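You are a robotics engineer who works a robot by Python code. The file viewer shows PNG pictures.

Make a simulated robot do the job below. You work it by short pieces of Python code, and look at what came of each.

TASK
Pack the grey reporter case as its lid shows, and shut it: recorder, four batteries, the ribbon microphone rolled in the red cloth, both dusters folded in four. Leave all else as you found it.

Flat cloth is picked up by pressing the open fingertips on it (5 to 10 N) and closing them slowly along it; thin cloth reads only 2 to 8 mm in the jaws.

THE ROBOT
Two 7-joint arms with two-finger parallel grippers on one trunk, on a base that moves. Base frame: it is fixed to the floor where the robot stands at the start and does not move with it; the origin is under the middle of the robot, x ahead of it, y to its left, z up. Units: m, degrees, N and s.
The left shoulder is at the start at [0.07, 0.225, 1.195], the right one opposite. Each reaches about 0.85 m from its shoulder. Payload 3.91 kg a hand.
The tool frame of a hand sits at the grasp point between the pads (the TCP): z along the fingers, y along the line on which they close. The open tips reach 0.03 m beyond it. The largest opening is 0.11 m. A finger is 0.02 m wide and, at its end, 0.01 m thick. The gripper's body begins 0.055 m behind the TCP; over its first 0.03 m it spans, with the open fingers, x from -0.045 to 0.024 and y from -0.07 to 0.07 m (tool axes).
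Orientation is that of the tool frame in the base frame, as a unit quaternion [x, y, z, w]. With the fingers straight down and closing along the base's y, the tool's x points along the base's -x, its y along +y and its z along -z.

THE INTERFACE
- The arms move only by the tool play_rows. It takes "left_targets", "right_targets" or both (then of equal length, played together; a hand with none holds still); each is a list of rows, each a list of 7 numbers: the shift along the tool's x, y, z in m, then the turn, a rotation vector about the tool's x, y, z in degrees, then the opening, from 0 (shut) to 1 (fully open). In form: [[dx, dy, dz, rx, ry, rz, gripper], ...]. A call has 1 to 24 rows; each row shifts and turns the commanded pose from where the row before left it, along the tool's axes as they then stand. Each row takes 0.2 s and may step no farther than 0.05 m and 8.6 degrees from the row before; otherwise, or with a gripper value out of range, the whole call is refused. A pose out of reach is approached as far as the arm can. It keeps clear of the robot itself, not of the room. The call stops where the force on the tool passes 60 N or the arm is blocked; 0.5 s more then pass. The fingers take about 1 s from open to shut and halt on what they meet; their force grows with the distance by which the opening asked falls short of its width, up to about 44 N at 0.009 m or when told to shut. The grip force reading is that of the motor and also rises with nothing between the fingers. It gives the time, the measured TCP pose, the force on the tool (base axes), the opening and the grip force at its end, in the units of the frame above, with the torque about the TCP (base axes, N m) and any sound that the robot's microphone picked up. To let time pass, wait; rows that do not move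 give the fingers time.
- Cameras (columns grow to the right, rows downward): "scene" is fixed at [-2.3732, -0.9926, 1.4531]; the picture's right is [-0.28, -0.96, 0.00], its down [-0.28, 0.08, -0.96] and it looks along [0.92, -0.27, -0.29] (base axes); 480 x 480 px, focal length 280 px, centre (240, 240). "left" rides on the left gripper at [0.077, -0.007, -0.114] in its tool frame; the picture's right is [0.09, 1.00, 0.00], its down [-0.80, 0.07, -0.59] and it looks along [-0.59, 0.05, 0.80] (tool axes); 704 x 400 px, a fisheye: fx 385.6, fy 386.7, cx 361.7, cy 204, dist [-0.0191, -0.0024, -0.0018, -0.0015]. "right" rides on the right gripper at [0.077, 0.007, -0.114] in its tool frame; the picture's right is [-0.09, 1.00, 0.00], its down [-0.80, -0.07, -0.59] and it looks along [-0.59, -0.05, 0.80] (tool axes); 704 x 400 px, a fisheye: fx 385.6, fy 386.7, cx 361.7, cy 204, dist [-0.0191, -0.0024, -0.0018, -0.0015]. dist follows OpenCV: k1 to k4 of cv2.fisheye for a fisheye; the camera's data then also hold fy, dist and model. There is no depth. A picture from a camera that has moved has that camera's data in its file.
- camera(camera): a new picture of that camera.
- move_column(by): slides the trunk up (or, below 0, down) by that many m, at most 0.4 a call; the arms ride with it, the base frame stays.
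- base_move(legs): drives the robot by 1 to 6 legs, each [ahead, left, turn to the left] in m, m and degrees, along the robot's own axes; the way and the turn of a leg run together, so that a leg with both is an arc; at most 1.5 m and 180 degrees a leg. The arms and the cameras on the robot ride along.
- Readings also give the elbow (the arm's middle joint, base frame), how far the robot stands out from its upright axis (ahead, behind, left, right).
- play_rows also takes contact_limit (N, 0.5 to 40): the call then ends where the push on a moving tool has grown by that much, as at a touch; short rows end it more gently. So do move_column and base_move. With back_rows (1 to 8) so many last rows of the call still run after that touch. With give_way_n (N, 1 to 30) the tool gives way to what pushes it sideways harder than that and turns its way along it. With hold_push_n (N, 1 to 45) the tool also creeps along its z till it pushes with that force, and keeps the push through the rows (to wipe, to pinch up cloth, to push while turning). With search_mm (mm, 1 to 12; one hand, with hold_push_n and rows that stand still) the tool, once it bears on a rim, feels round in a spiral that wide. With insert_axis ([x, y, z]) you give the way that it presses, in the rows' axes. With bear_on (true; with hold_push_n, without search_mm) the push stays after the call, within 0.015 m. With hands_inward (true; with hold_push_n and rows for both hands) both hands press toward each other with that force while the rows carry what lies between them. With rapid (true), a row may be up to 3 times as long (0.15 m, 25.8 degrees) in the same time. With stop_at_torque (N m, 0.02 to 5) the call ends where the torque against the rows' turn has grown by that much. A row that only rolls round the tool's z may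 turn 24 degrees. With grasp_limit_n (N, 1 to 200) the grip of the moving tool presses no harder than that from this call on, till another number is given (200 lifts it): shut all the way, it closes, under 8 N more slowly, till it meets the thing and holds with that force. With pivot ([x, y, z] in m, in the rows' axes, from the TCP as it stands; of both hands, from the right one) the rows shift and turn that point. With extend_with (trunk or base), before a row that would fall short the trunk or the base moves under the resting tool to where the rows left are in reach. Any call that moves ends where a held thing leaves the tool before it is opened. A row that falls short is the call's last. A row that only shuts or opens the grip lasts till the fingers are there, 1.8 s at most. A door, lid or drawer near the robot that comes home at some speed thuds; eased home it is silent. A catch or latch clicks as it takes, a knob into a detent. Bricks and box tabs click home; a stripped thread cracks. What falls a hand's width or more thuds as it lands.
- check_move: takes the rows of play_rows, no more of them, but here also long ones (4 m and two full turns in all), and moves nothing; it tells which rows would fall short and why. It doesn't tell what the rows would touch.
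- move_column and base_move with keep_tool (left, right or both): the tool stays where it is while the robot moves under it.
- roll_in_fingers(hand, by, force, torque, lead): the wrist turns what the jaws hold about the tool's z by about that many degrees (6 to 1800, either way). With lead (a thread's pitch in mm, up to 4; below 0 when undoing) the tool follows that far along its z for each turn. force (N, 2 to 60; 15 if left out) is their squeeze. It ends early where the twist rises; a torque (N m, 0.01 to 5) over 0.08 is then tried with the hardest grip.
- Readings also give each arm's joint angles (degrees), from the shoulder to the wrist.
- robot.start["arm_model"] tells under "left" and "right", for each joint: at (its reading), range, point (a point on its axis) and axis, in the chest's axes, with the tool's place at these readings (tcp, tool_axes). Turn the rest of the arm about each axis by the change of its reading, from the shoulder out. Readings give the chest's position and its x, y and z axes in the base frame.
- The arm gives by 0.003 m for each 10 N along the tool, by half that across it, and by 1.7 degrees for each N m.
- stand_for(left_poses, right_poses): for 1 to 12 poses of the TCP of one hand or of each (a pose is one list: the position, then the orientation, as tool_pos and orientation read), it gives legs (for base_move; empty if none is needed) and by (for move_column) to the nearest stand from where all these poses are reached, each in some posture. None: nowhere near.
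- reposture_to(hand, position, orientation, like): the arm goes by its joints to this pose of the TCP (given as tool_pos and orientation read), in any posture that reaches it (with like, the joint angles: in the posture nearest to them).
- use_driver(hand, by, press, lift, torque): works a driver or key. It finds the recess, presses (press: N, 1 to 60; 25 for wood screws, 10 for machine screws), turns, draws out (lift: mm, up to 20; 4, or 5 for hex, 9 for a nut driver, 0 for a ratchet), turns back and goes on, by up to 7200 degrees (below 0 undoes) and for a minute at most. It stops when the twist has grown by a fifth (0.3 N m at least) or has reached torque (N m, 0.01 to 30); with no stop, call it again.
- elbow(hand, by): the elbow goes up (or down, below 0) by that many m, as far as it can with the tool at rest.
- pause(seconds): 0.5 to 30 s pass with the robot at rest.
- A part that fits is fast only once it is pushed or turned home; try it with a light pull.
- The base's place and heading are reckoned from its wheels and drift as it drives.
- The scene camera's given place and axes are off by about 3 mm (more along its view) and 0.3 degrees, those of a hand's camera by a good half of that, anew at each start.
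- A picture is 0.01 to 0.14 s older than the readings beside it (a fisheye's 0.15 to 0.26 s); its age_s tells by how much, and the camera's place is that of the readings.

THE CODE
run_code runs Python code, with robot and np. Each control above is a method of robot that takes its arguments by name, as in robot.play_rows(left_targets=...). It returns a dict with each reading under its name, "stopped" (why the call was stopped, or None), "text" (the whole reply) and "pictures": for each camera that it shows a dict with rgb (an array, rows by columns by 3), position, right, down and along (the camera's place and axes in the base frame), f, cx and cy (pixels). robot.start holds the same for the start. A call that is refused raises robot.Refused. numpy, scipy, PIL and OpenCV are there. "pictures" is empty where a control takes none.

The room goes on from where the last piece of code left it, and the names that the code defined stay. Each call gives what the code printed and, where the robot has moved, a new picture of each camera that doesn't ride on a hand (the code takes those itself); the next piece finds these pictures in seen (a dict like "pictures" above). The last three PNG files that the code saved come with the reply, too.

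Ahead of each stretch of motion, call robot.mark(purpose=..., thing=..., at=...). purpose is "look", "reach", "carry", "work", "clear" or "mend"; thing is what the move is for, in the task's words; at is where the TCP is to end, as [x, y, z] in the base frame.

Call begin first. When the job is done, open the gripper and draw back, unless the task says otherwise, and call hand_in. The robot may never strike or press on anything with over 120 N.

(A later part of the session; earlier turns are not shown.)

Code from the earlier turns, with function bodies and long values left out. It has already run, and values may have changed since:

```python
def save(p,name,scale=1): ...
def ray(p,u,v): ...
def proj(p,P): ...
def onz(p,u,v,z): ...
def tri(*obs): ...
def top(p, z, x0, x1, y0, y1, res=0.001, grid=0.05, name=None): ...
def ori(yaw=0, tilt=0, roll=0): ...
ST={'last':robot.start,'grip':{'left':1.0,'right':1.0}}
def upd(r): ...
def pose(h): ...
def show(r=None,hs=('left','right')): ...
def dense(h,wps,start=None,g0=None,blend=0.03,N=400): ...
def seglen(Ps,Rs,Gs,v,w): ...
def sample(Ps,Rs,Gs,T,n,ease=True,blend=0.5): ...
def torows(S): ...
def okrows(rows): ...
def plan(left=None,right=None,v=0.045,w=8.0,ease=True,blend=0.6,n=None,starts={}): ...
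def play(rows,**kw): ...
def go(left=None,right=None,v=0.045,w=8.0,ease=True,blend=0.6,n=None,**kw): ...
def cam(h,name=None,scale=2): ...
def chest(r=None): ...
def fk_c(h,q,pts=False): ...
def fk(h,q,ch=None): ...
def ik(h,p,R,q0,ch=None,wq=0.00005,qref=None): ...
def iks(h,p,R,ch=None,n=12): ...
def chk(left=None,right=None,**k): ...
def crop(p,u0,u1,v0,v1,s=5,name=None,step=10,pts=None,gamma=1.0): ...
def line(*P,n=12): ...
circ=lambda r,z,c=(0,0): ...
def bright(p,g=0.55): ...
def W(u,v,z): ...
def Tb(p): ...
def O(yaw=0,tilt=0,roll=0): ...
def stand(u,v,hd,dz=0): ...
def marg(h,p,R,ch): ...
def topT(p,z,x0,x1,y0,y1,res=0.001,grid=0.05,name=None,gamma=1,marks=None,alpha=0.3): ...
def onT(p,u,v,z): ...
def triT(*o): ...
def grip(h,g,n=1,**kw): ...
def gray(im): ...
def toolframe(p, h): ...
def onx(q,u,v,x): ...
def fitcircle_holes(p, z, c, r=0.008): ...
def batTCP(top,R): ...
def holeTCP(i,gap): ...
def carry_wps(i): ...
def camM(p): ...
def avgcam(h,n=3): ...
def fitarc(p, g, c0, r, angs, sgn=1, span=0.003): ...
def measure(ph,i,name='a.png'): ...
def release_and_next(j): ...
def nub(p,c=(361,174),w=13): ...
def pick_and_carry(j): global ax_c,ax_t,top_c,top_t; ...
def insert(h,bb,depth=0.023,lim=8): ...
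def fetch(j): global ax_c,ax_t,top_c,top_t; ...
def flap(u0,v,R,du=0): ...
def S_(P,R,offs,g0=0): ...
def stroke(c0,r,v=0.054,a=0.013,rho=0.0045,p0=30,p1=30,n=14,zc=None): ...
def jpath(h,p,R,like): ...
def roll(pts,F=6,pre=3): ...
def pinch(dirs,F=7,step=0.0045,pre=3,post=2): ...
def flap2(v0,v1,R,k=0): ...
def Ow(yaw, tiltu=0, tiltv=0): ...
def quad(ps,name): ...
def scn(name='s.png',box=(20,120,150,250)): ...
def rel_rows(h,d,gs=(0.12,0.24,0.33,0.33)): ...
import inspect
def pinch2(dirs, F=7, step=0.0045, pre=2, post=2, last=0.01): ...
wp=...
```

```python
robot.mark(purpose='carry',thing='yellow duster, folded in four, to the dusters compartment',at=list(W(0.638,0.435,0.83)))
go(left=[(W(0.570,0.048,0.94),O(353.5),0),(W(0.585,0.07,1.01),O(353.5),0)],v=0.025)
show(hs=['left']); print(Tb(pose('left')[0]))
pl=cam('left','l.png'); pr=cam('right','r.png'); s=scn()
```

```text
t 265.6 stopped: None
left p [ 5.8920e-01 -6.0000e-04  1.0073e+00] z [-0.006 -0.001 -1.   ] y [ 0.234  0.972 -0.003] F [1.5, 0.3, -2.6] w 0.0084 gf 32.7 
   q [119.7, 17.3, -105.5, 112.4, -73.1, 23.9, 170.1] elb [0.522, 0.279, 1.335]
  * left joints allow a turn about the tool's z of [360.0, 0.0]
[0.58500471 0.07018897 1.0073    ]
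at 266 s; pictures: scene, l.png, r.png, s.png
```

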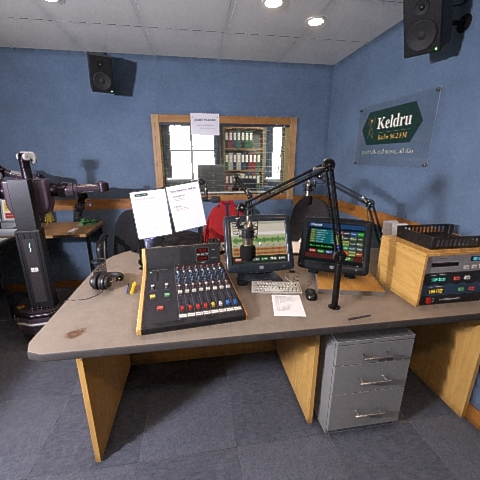

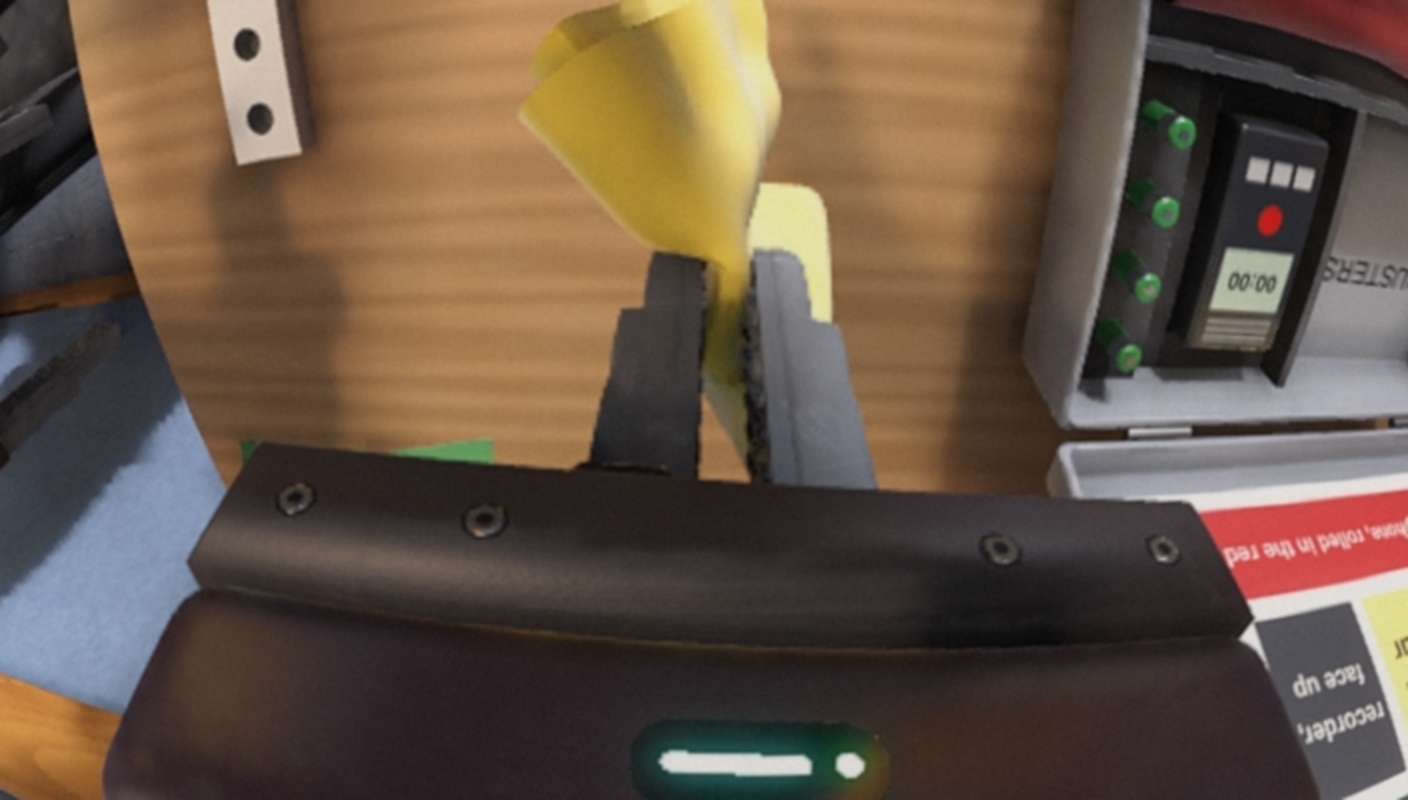

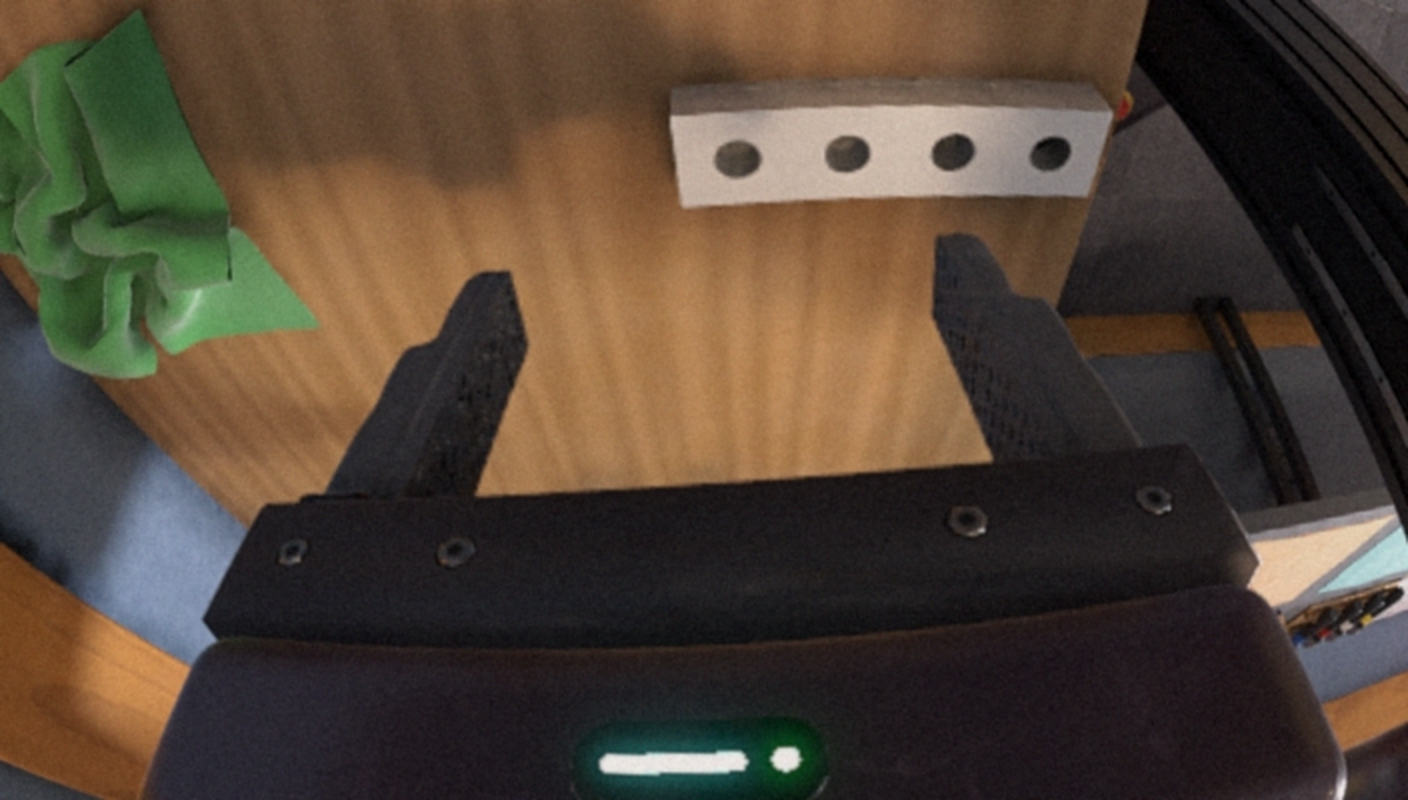

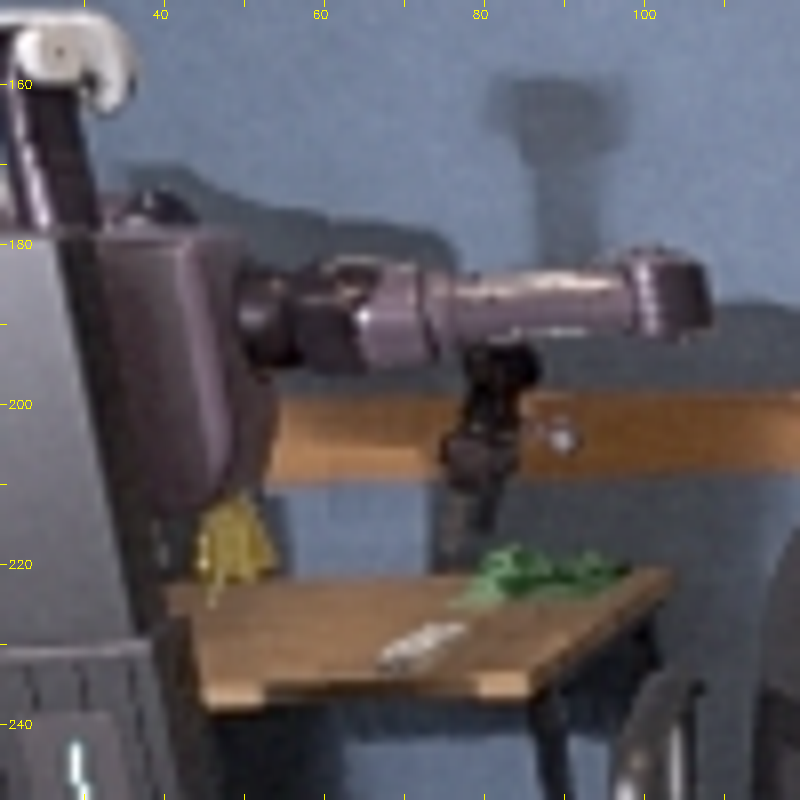

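```python
for px in [(1184,132),(1167,212),(1148,286),(1129,358)]:
    print('batt',onT(pl,px[0]/2,px[1]/2,0.838))
for px in [(1145,30),(1105,250),(1065,420),(1400,412)]:
    print('rim',onT(pl,px[0]/2,px[1]/2,0.848))
for px in [(1360,115),(1283,385),(1160,40),(1400,108)]:
    print('div',onT(pl,px[0]/2,px[1]/2,0.818))
topT(pl,0.818,0.45,0.80,0.15,0.50,res=0.0005,grid=0.05,name='t.png')
```

```text
batt [0.5777 0.2634 0.838 ]
batt [0.6152 0.2627 0.838 ]
batt [0.6523 0.2616 0.838 ]
batt [0.6915 0.2617 0.838 ]
rim [0.5357 0.2308 0.848 ]
rim [0.6309 0.2285 0.848 ]
rim [0.7201 0.2291 0.848 ]
rim [0.7232 0.489  0.848 ]
div [0.5554 0.3937 0.818 ]
div [0.7227 0.3958 0.818 ]
div [0.5419 0.2566 0.818 ]
div [0.5448 0.4274 0.818 ]
at 266 s; pictures: t.png
```

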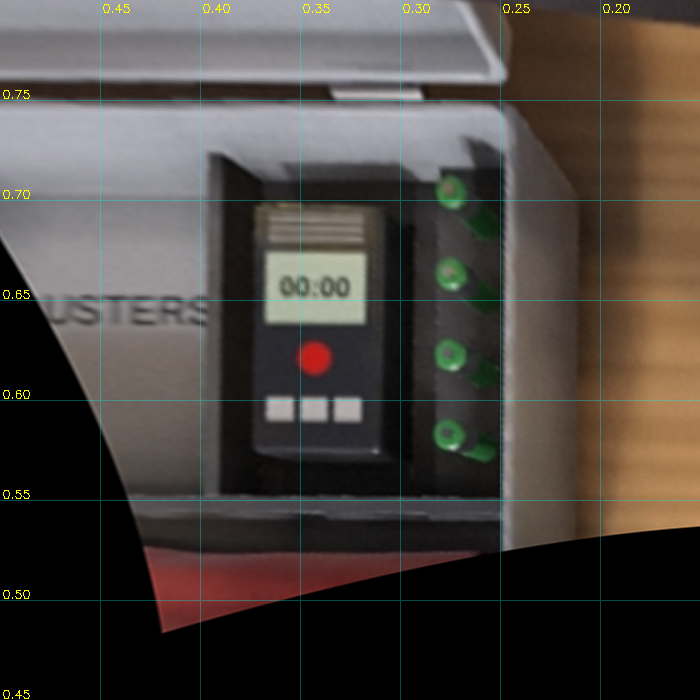

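```python
wp=[(W(0.630,0.15,0.96),O(357),0),(W(0.641,0.225,0.905),O(360),0),(W(0.641,0.30,0.890),O(360),0),(W(0.641,0.42,0.872),O(360),0),(W(0.641,0.485,0.850),O(360),0),(W(0.641,0.523,0.834),O(360),0)]
c=chk(wp)['text']; print(c)
if 'short' not in c:
    go(left=wp,v=0.022)
show(hs=['left']); print(Tb(pose('left')[0]))
pl=cam('left','l.png')
```

```text
CHECK: every row is in reach
every row is in reach
t 273.1 stopped: None
left p [0.6998 0.4427 0.8356] z [ 0.006  0.004 -1.   ] y [0.12  0.993 0.004] F [1.1, -0.5, -1.0] w 0.0082 gf 32.9 
   q [99.2, 59.4, -124.0, 74.9, -65.5, 10.8, 98.6] elb [0.429, 0.456, 1.211]
  * left joints allow a turn about the tool's z of [280.0, -80.0]
[0.64154701 0.52356544 0.8356    ]
at 273 s; pictures: scene, l.png
```

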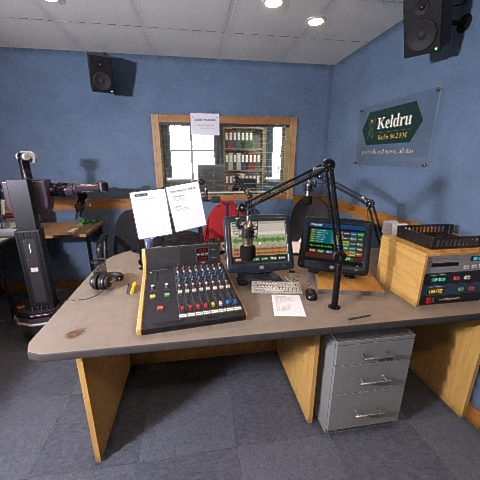

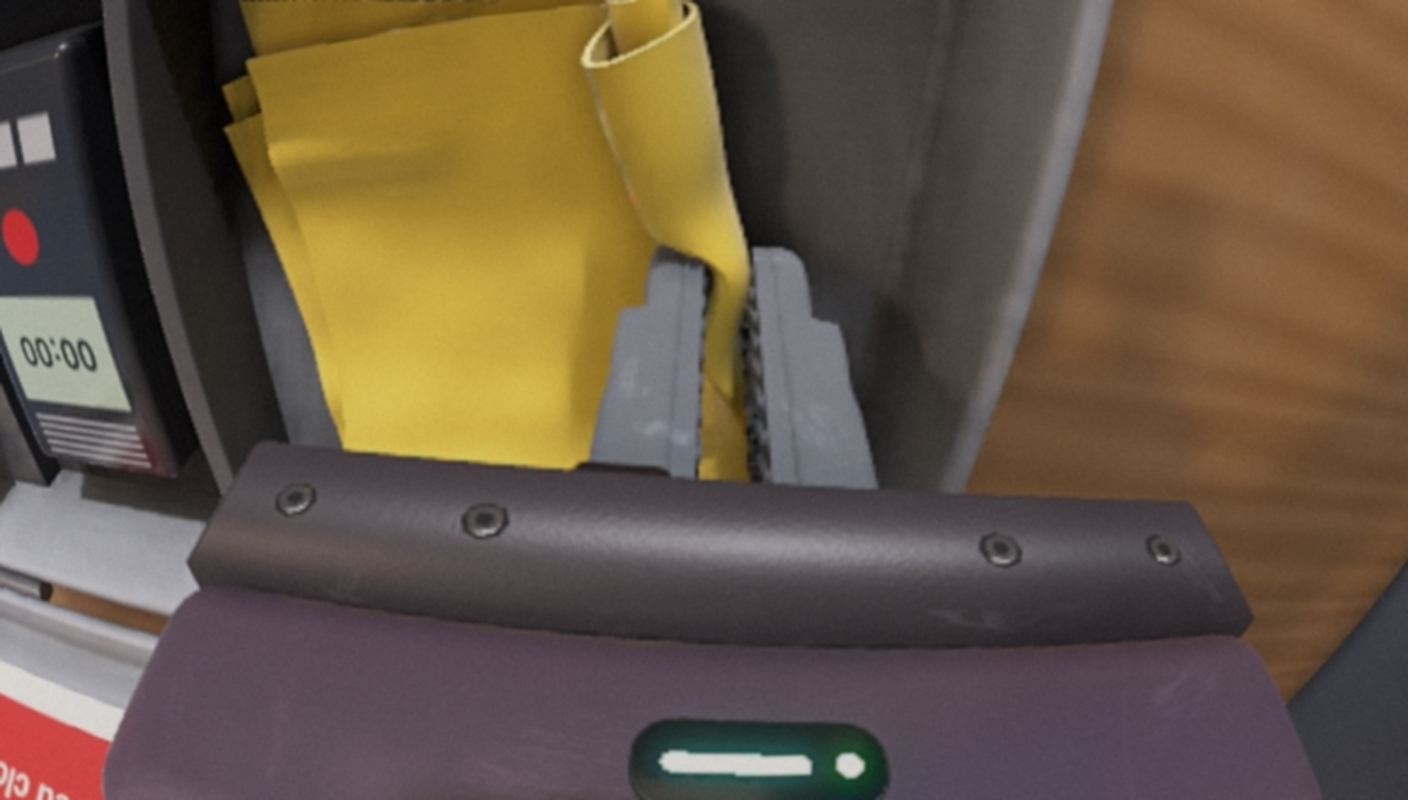

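```python
for px in [(1100,0),(1030,260),(955,480)]:
    print('rim',onT(pl,px[0]/2,px[1]/2,0.848))
for px in [(945,0),(905,270)]:
    print('floor/wall',onT(pl,px[0]/2,px[1]/2,0.788))
for px in [(247,60),(225,90),(225,128),(345,445),(240,0),(600,5)]:
    print('cloth',onT(pl,px[0]/2,px[1]/2,0.792))
for px in [(585,62),(695,8),(640,220)]:
    print('curl',onT(pl,px[0]/2,px[1]/2,0.81),onT(pl,px[0]/2,px[1]/2,0.82))
topT(pl,0.792,0.53,0.75,0.37,0.60,res=0.0003,grid=0.02,name='t.png')
```

```text
rim [0.5658 0.5676 0.848 ]
rim [0.6072 0.5668 0.848 ]
rim [0.652  0.5664 0.848 ]
floor/wall [0.5753 0.5632 0.788 ]
floor/wall [0.6397 0.5661 0.788 ]
cloth [0.5924 0.4101 0.792 ]
cloth [0.599  0.4026 0.792 ]
cloth [0.6086 0.4011 0.792 ]
cloth [0.7037 0.4187 0.792 ]
cloth [0.5777 0.4094 0.792 ]
cloth [0.584  0.4933 0.792 ]
curl [0.5925 0.4936 0.81  ] [0.5904 0.4951 0.82  ]
curl [0.5813 0.5126 0.81  ] [0.5801 0.5128 0.82  ]
curl [0.6236 0.5051 0.81  ] [0.6193 0.5058 0.82  ]
at 273 s; pictures: t.png
```

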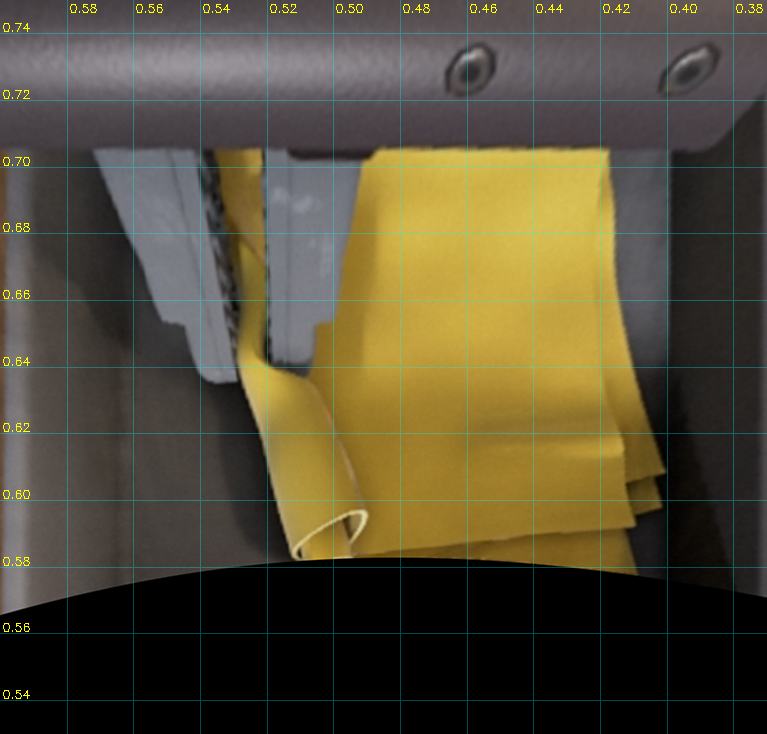

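```python
robot.mark(purpose='clear',thing='yellow duster',at=list(W(0.60,0.47,0.95)))
go(left=[(W(0.641,0.526,0.832),O(360),0.024/0.11)],n=3)
wp=[(W(0.641,0.526,0.87),O(360),0.026/0.11),(W(0.635,0.51,0.91),O(358),0.034/0.11),(W(0.625,0.47,0.95),O(355),0.034/0.11)]
go(left=wp,v=0.025)
show(hs=['left']); print(Tb(pose('left')[0]))
pl=cam('left','l.png')
topT(pl,0.794,0.53,0.75,0.37,0.60,res=0.0003,grid=0.02,name='t.png')
```

```text
t 275.9 stopped: None
left p [0.6772 0.3921 0.9497] z [ 0.004 -0.002 -1.   ] y [ 0.207  0.978 -0.002] F [1.4, 0.5, -1.5] w 0.0343 gf 0.0 
   q [115.5, 64.4, -120.4, 91.4, -82.2, 10.5, 101.8] elb [0.397, 0.469, 1.248]
  * left joints allow a turn about the tool's z of [270.0, -70.0]
[0.62518962 0.47061682 0.9497    ]
at 276 s; pictures: scene, l.png, t.png
```

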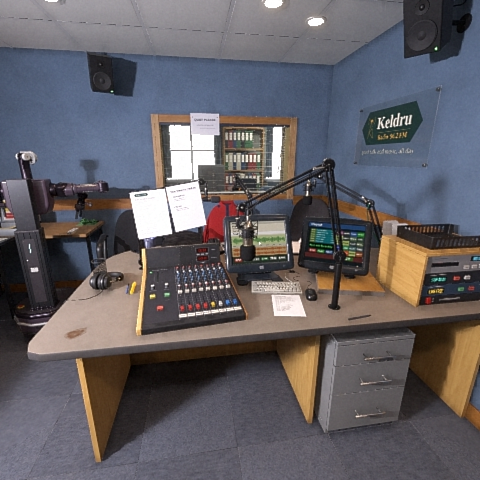

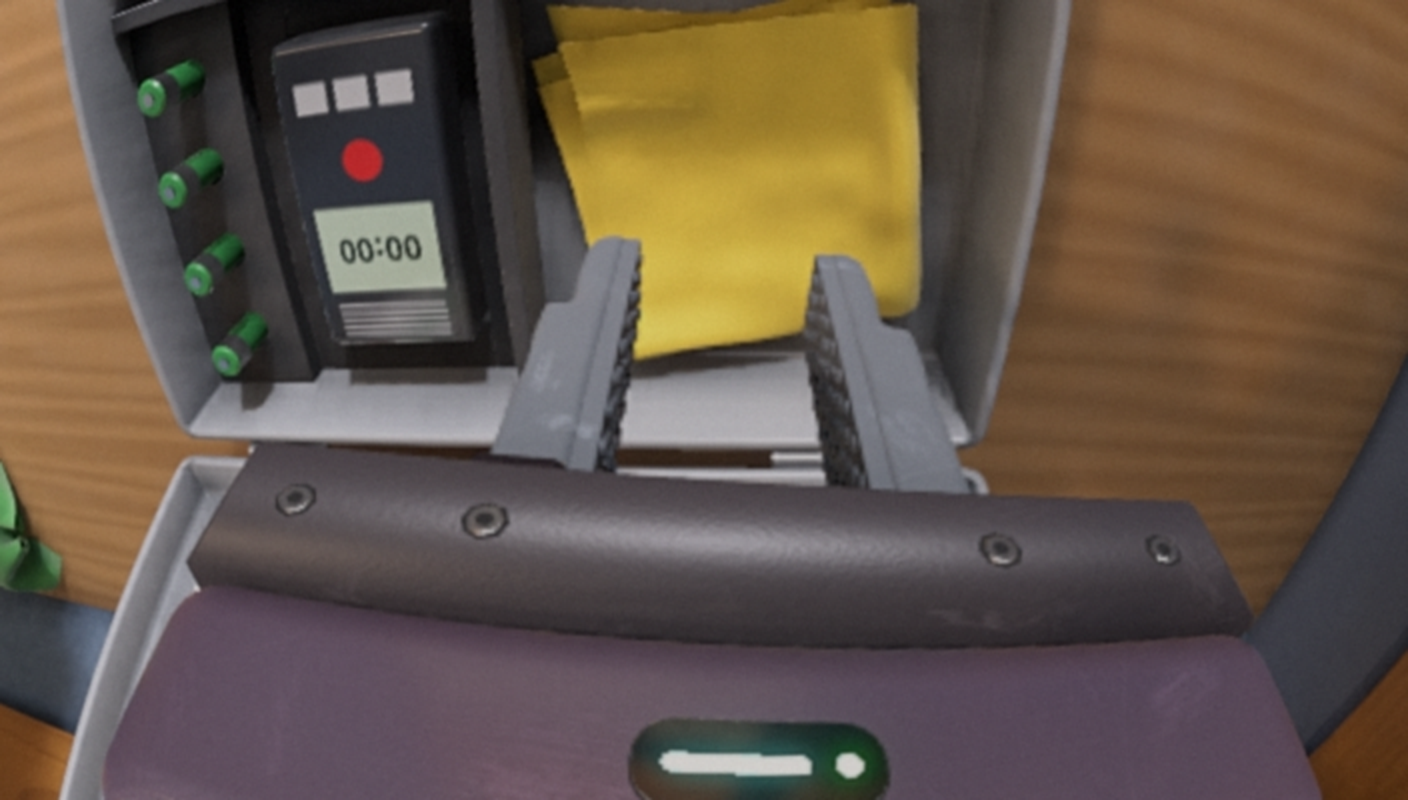

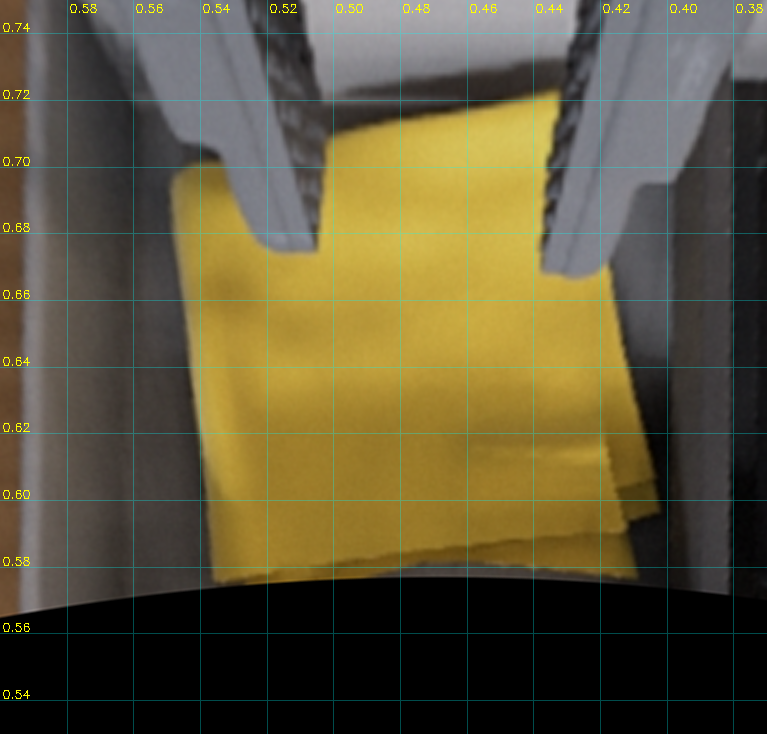

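```python
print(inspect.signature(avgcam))
pr=avgcam('right')
topT(pr,0.783,0.68,1.0,-0.36,0.02,res=0.0004,grid=0.02,name='t.png',gamma=0.8)
from PIL import Image
im=Image.fromarray(np.asarray(pr['rgb']).astype(np.uint8)).crop((0,0,200,200)).resize((1000,1000),Image.BICUBIC); im.save('c.png')
```

```text
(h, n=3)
at 276 s; pictures: t.png, c.png
```

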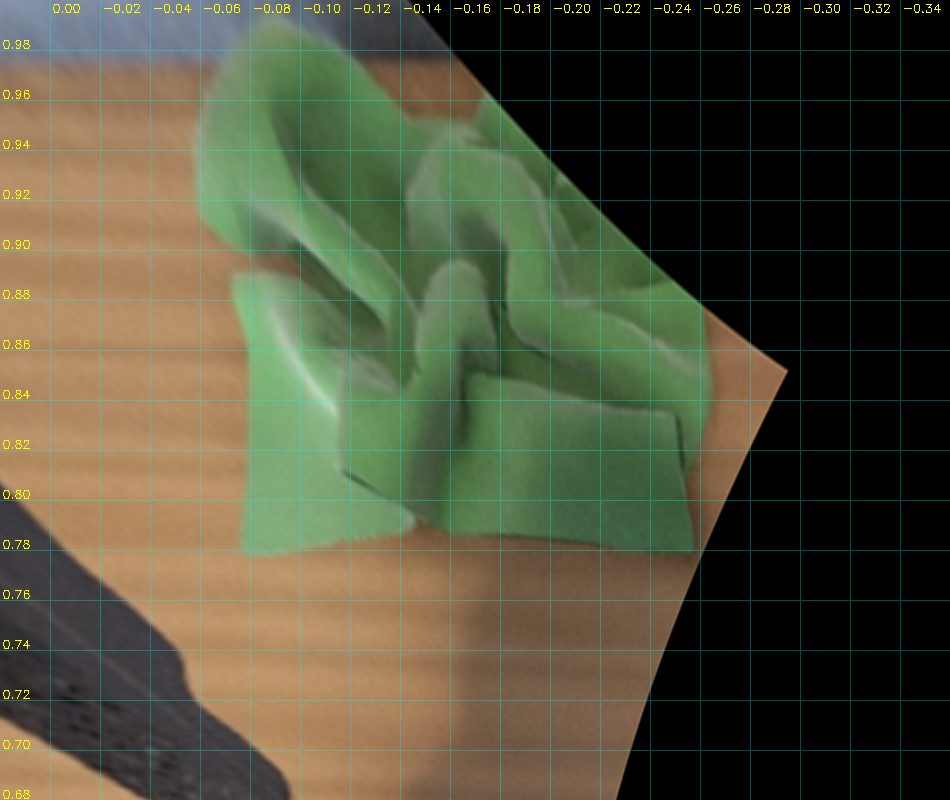

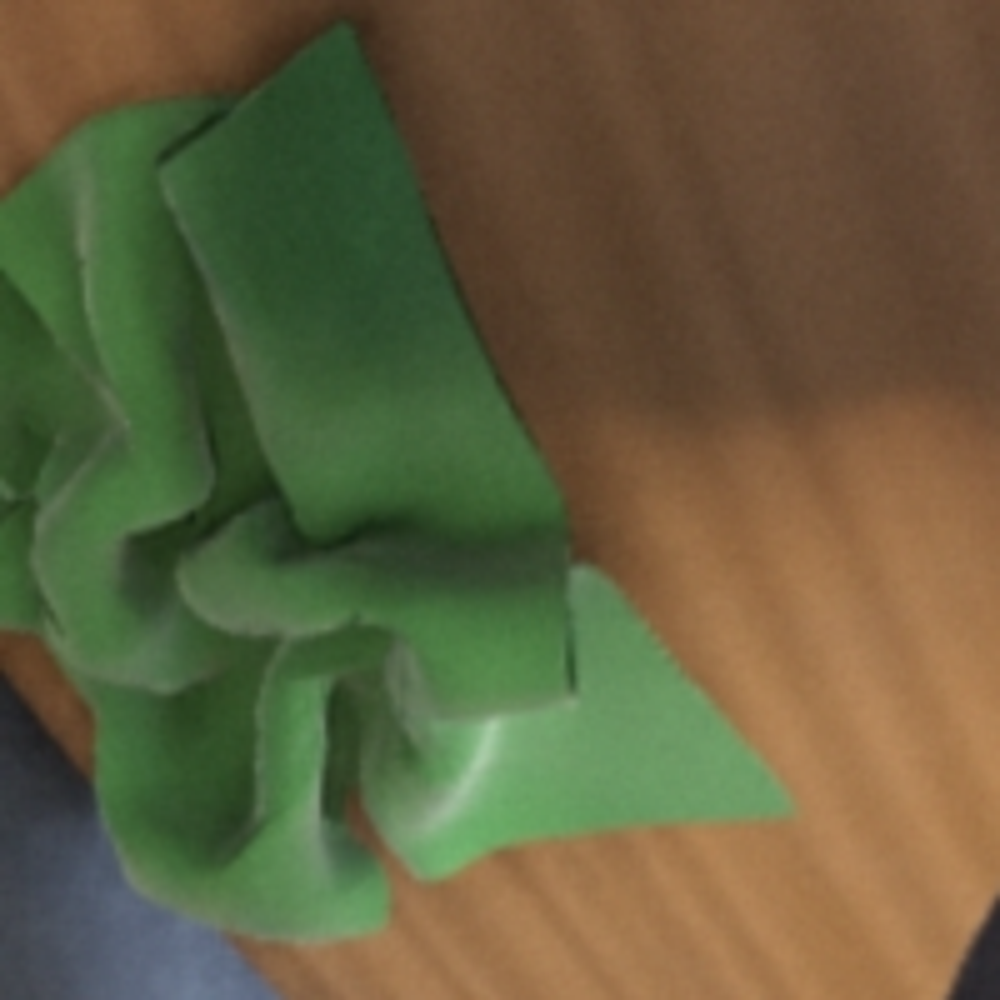

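```python
np.set_printoptions(precision=3,suppress=True,linewidth=200)
def mm(h,p,R,ch):
    q,e,m=marg(h,p,R,ch); return f"e{e*1000:.0f} m{m:.0f} q{np.round(q).astype(int)}"
for hd in [7.7,0,-4,-8]:
    ch=stand(0.206,0.001,hd,0)
    print('hd',hd)
    for tv in (0,-10,-20):
        print('  L tilt',tv,mm('left',W(0.805,-0.092,0.812),Ow(270,0,tv),ch))
    for y in (0,25,90,180,205,155):
        print('  R',y,mm('right',W(0.79,-0.232,0.812),O(y),ch))
print(ST['last'].keys())
print(ST['last']['text'])
```

```text
hd 7.7
  L tilt 0 e42 m0 q[ 55 -23 -31  29 -46 -72 -15]
  L tilt -10 e33 m0 q[  87  -23 -135   35  -40   35   72]
  L tilt -20 e13 m0 q[  86  -23 -143   32  -24   44   83]
  R 0 e0 m15 q[  87   42 -109   71  -69    5  127]
  R 25 e0 m16 q[  88   42 -112   71  -68    6  103]
  R 90 e0 m17 q[  88   42 -112   71  -67    6   39]
  R 180 e0 m17 q[  89   42 -113   72  -67    7  -51]
  R 205 e0 m17 q[  89   42 -114   72  -67    7  -76]
  R 155 e0 m17 q[  89   42 -113   72  -67    7  -26]
hd 0
  L tilt 0 e3 m0 q[ 59 -23 -19  21 -30 -81 -31]
  L tilt -10 e1 m0 q[  86  -23 -147   28  -38   47   79]
  L tilt -20 e0 m9 q[  83  -14 -123   31  -48   34   61]
  R 0 e0 m15 q[  87   28 -111   61  -69    8  125]
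  R 25 e0 m16 q[  88   28 -113   61  -68   10  101]
  R 90 e0 m17 q[  88   28 -114   61  -67   10   36]
  R 180 e0 m17 q[  89   27 -115   61  -67   11  -53]
  R 205 e0 m18 q[  89   27 -116   62  -66   11  -78]
  R 155 e0 m17 q[  89   27 -115   61  -67   11  -29]
hd -4
  L tilt 0 e0 m5 q[ 56 -18 -16  28 -39 -84 -23]
  L tilt -10 e0 m8 q[  86  -15 -130   31  -53   35   64]
  L tilt -20 e0 m19 q[  80   -4 -106   36  -58   20   50]
  R 0 e0 m15 q[  86   20 -111   54  -69   10  122]
  R 25 e0 m16 q[  87   20 -114   55  -68   12   99]
  R 90 e0 m16 q[  88   20 -115   55  -68   13   34]
  R 180 e0 m17 q[  88   20 -116   55  -67   13  -55]
  R 205 e0 m17 q[  88   19 -116   55  -67   14  -80]
  R 155 e0 m17 q[  88   20 -115   55  -67   13  -31]
hd -8
  L tilt 0 e0 m10 q[ 54 -13 -14  32 -53 -85 -10]
  L tilt -10 e0 m17 q[  83   -6 -112   35  -63   19   55]
  L tilt -20 e0 m24 q[  79    5 -100   45  -60   13   51]
  R 0 e0 m14 q[  85   12 -112   46  -70   13  119]
  R 25 e0 m16 q[  87   11 -115   47  -68   15   96]
  R 90 e0 m16 q[  87   11 -115   47  -68   15   31]
  R 180 e0 m17 q[  87   11 -117   47  -67   16  -58]
  R 205 e0 m17 q[  87   11 -118   47  -67   17  -83]
  R 155 e0 m16 q[  87   11 -116   47  -68   16  -34]
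dict_keys(['stopped', 'text', 'time', 'left_tool_pos', 'left_orientation', 'left_contact_force', 'left_torque', 'left_gripper_width', 'left_finger_force', 'left_joint angles', 'left_elbow', 'right_tool_pos', 'right_orientation', 'right_contact_force', 'right_torque', 'right_gripper_width', 'right_finger_force', 'right_joint angles', 'right_elbow', "left joints allow a turn about the tool's z of", 'trunk travel left (down, up)', 'robot x, y, heading', 'stands out', 'chest position', 'chest axes', 'pictures'])
time: 275.9
left_tool_pos: [0.6772, 0.3921, 0.9497]
left_orientation: [0.104, 0.995, -0.001, 0.002]
left_contact_force: [1.4, 0.5, -1.5]
left_torque: [0.23, 0.08, -0.07]
left_gripper_width: 0.0343
left_finger_force: 0.0
left_joint angles: [115.5, 64.4, -120.4, 91.4, -82.2, 10.5, 101.8]
left_elbow: [0.397, 0.469, 1.248]
right_tool_pos: [0.547, -0.2679, 0.9298]
right_orientation: [-0.656, 0.738, 0.104, 0.118]
right_contact_force: [0.2, -1.2, -0.3]
right_torque: [0.08, 0.02, 0.02]
right_gripper_width: 0.0883
right_finger_force: 0.1
right_joint angles: [117.3, 85.5, -120.8, 133.8, -70.8, 9.0, 56.6]
right_elbow: [0.322, -0.543, 1.204]
left joints allow a turn about the tool's z of: [270.0, -70.0]
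trunk travel left (down, up): [-0.689, 0.251]
robot x, y, heading: [0.2042, -0.0239, 0.8]
stands out: [0.53, 0.26, 0.56, 0.59]
chest position: [0.2053, -0.0227, 1.1942]
chest axes: [[0.9998, 0.0189, -0.0033], [-0.0189, 0.9998, -0.0002], [0.0033, 0.0002, 1.0]]
at 276 s; pictures: none, as the robot has not moved
```

```python
g34=0.034/0.11
robot.mark(purpose='reach',thing='green duster (its two near corners)',at=list(W(0.80,-0.235,0.812)))
lw=[(W(0.615,0.33,0.96),O(325),g34),(W(0.62,0.17,0.95),O(286),g34)]
rw=[(W(0.68,-0.225,0.92),O(90,9),0.06/0.11),(W(0.785,-0.245,0.895),O(90),g34)]
c=chk(lw,rw)['text']; print(c)
if 'short' not in c:
    go(left=lw,right=rw,v=0.04)
    show()
    upd(robot.base_move(legs=[[0,0,-15.5]],keep_tool='right',contact_limit=15))
    show(); print(ST['last']['robot x, y, heading'],Tb(pose('left')[0]),Tb(pose('right')[0]))
pl=cam('left','l.png'); pr=cam('right','r.png')
```

```text
CHECK: every row is in reach
every row is in reach
t 278.9 stopped: None
left p [0.636 0.095 0.951] z [-0.006  0.002 -1.   ] y [ 0.987  0.161 -0.005] F [1.2, -1.0, -0.5] w 0.0343 gf 0.0 
   q [115.4, 30.2, -115.8, 111.3, -70.7, 15.9, 86.9] elb [0.51, 0.344, 1.301]
right p [ 0.75  -0.339  0.894] z [-0.003  0.    -1.   ] y [-0.993  0.12   0.003] F [0.5, -0.3, 1.9] w 0.0355 gf 0.0 
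   q [107.3, 46.2, -124.2, 82.7, -69.9, 14.3, 43.5] elb [0.492, -0.448, 1.249]
  * left joints allow a turn about the tool's z of [270.0, -90.0]
  * right joints allow a turn about the tool's z of [130.0, -220.0]
t 281.7 stopped: None
left p [ 0.652 -0.026  0.951] z [-0.004  0.004 -1.   ] y [ 0.994 -0.11  -0.004] F [1.3, -1.1, -0.5] w 0.0343 gf 0.1 
   q [115.4, 30.2, -115.8, 111.3, -70.7, 15.8, 87.0] elb [0.598, 0.247, 1.301]
right p [ 0.75  -0.34   0.895] z [-0.007 -0.001 -1.   ] y [-0.992  0.127  0.007] F [-0.2, -0.9, 0.4] w 0.0355 gf 0.1 
   q [101.5, 17.3, -122.0, 61.9, -69.6, 22.8, 38.4] elb [0.473, -0.401, 1.242]
[0.2014, -0.0202, -14.5] [0.65  0.052 0.951] [ 0.785 -0.247  0.895]
at 282 s; pictures: scene, l.png, r.png
```

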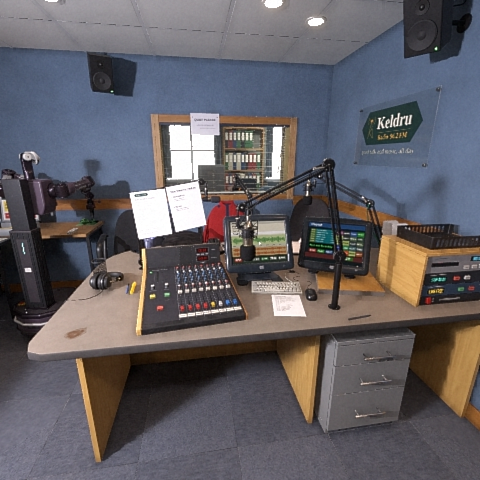

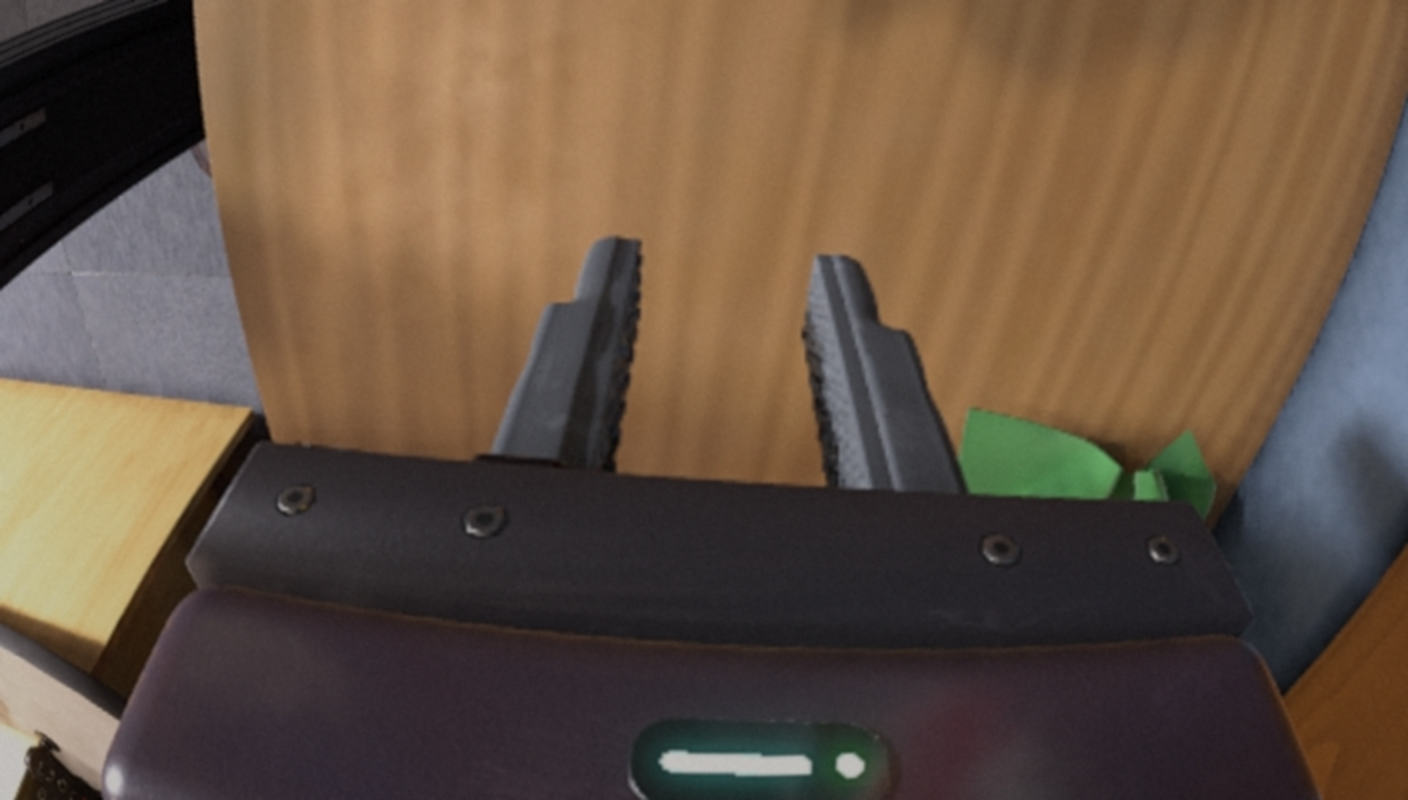

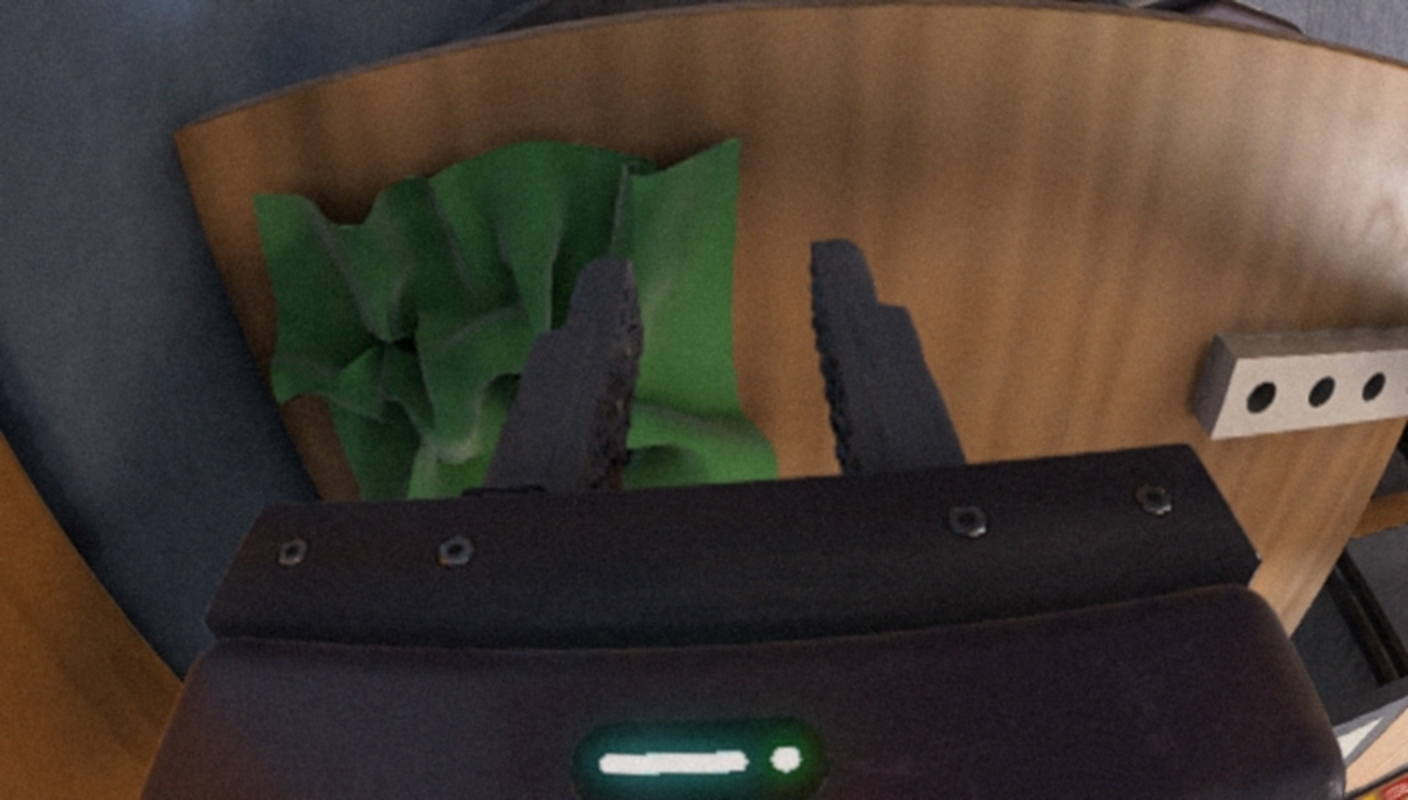

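```python
pr0=pr
pr=avgcam('right',5); pl=avgcam('left',3)
a=np.asarray(pr['rgb']).astype(float)[50:150,250:400]
a=np.clip((a/110.)**0.8*255,0,255).astype(np.uint8)
Image.fromarray(a).resize((1200,800),Image.BICUBIC).save('c.png')
topT(pr,0.783,0.74,0.98,-0.31,-0.11,res=0.00025,grid=0.02,name='t.png',gamma=0.7)
topT(pl,0.782,0.74,0.98,-0.14,-0.02,res=0.0003,grid=0.02,name='t2.png',gamma=0.8)
```

```text
at 282 s; pictures: c.png, t.png, t2.png
```

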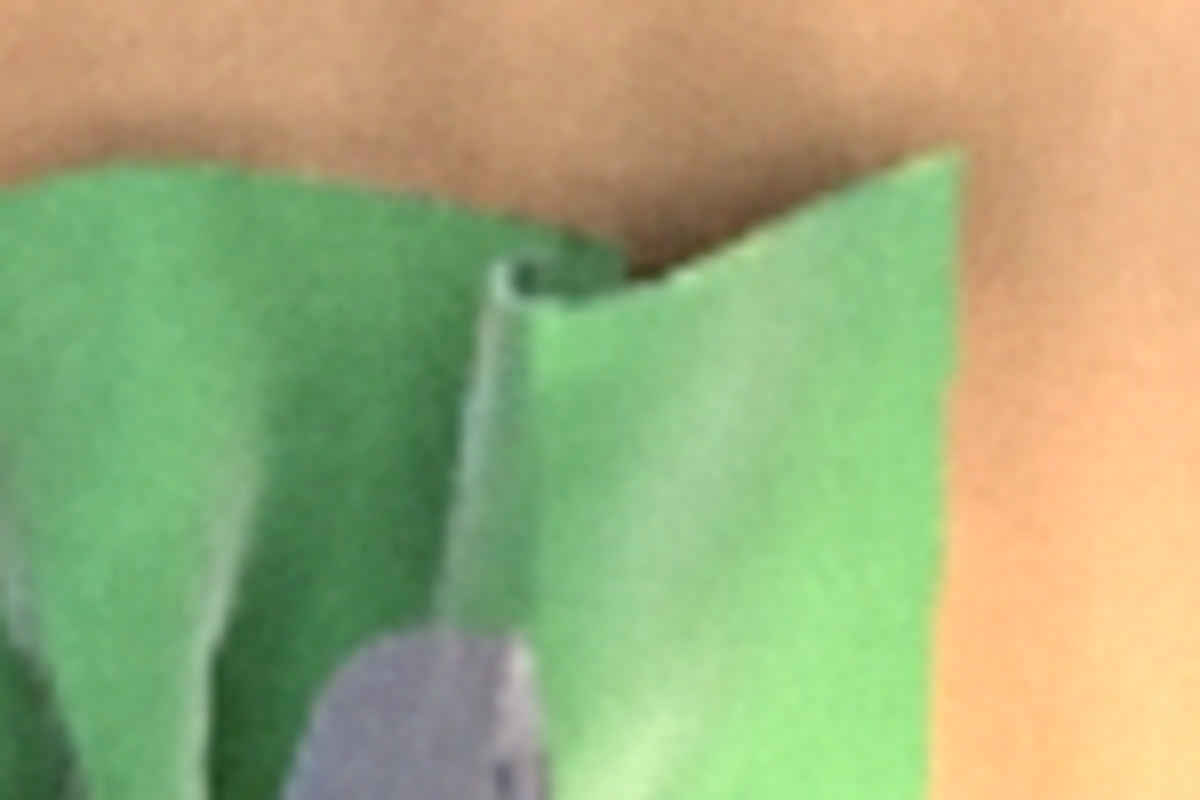

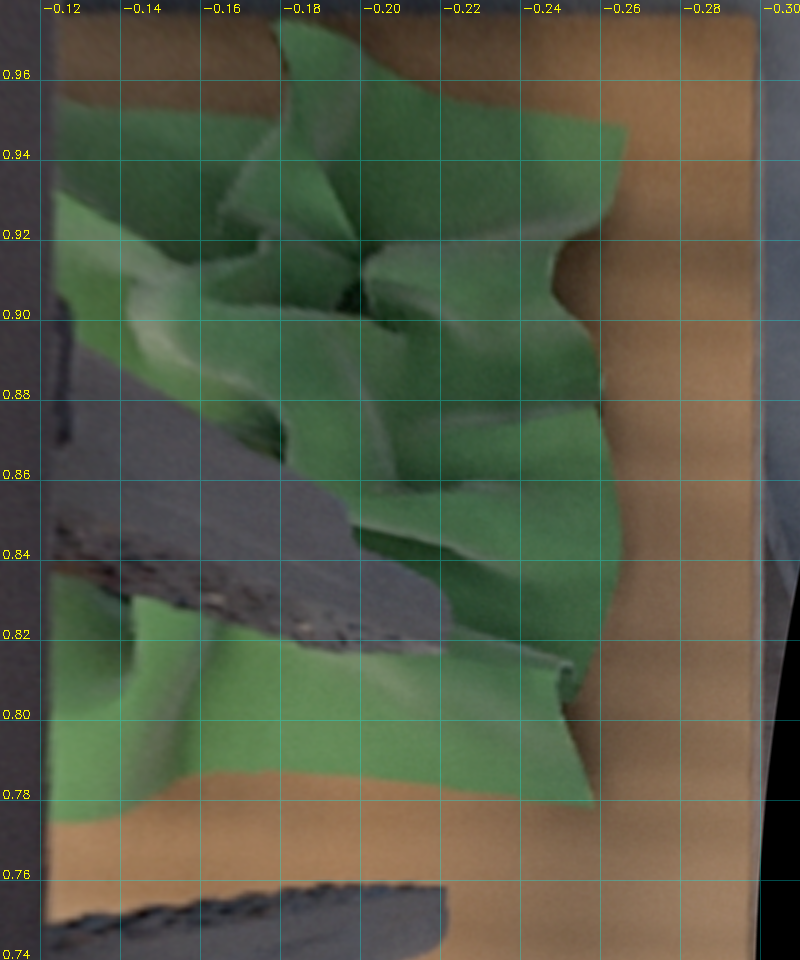

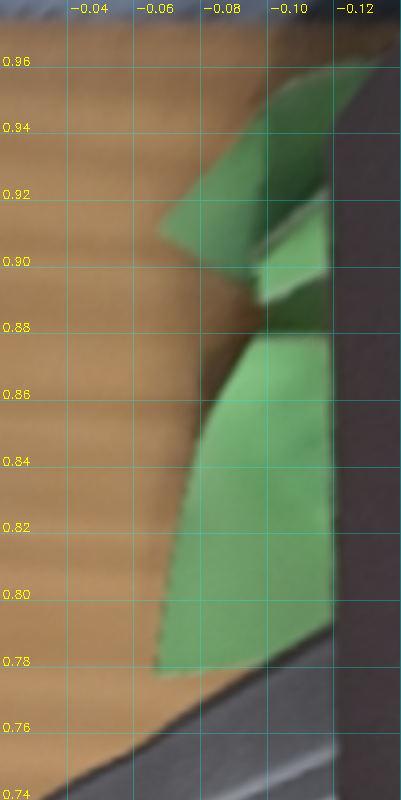

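```python
g28=0.028/0.11
RL=Ow(270,0,-6); RR=O(165)
lw=[(W(0.74,-0.02,0.91),Ow(270,0,-3),g28),(W(0.802,-0.080,0.852),RL,g28)]
rw=[(W(0.787,-0.240,0.88),O(135),g28),(W(0.789,-0.233,0.852),RR,g28)]
c=chk(lw,rw)['text']; print(c)
c2=chk(lw+[(W(0.802,-0.083,0.811),RL,g28)],rw+[(W(0.789,-0.233,0.811),RR,g28)])['text']; print(c2)
if 'short' not in c2:
    go(left=lw,right=rw,v=0.035)
    show(); print(Tb(pose('left')[0]),Tb(pose('right')[0]))
pl=cam('left','l.png'); pr=cam('right','r.png')
```

```text
CHECK: every row is in reach
every row is in reach
CHECK: every row is in reach
every row is in reach
t 285.0 stopped: None
left p [ 0.786 -0.176  0.853] z [-0.009 -0.101 -0.995] y [ 0.993 -0.12   0.003] F [0.7, 0.1, -0.1] w 0.0283 gf 0.1 
   q [95.4, -3.5, -124.9, 50.7, -58.2, 27.7, 68.9] elb [0.605, 0.069, 1.214]
right p [ 0.754 -0.326  0.852] z [ 0.004 -0.001 -1.   ] y [-0.375 -0.927 -0.001] F [0.9, 0.6, -0.5] w 0.0295 gf 0.1 
   q [97.1, 14.3, -124.6, 59.4, -63.9, 21.8, -34.3] elb [0.483, -0.388, 1.223]
  * left joints allow a turn about the tool's z of [260.0, -130.0]
  * right joints allow a turn about the tool's z of [220.0, -150.0]
[ 0.802 -0.081  0.853] [ 0.788 -0.233  0.852]
at 285 s; pictures: scene, l.png, r.png
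```

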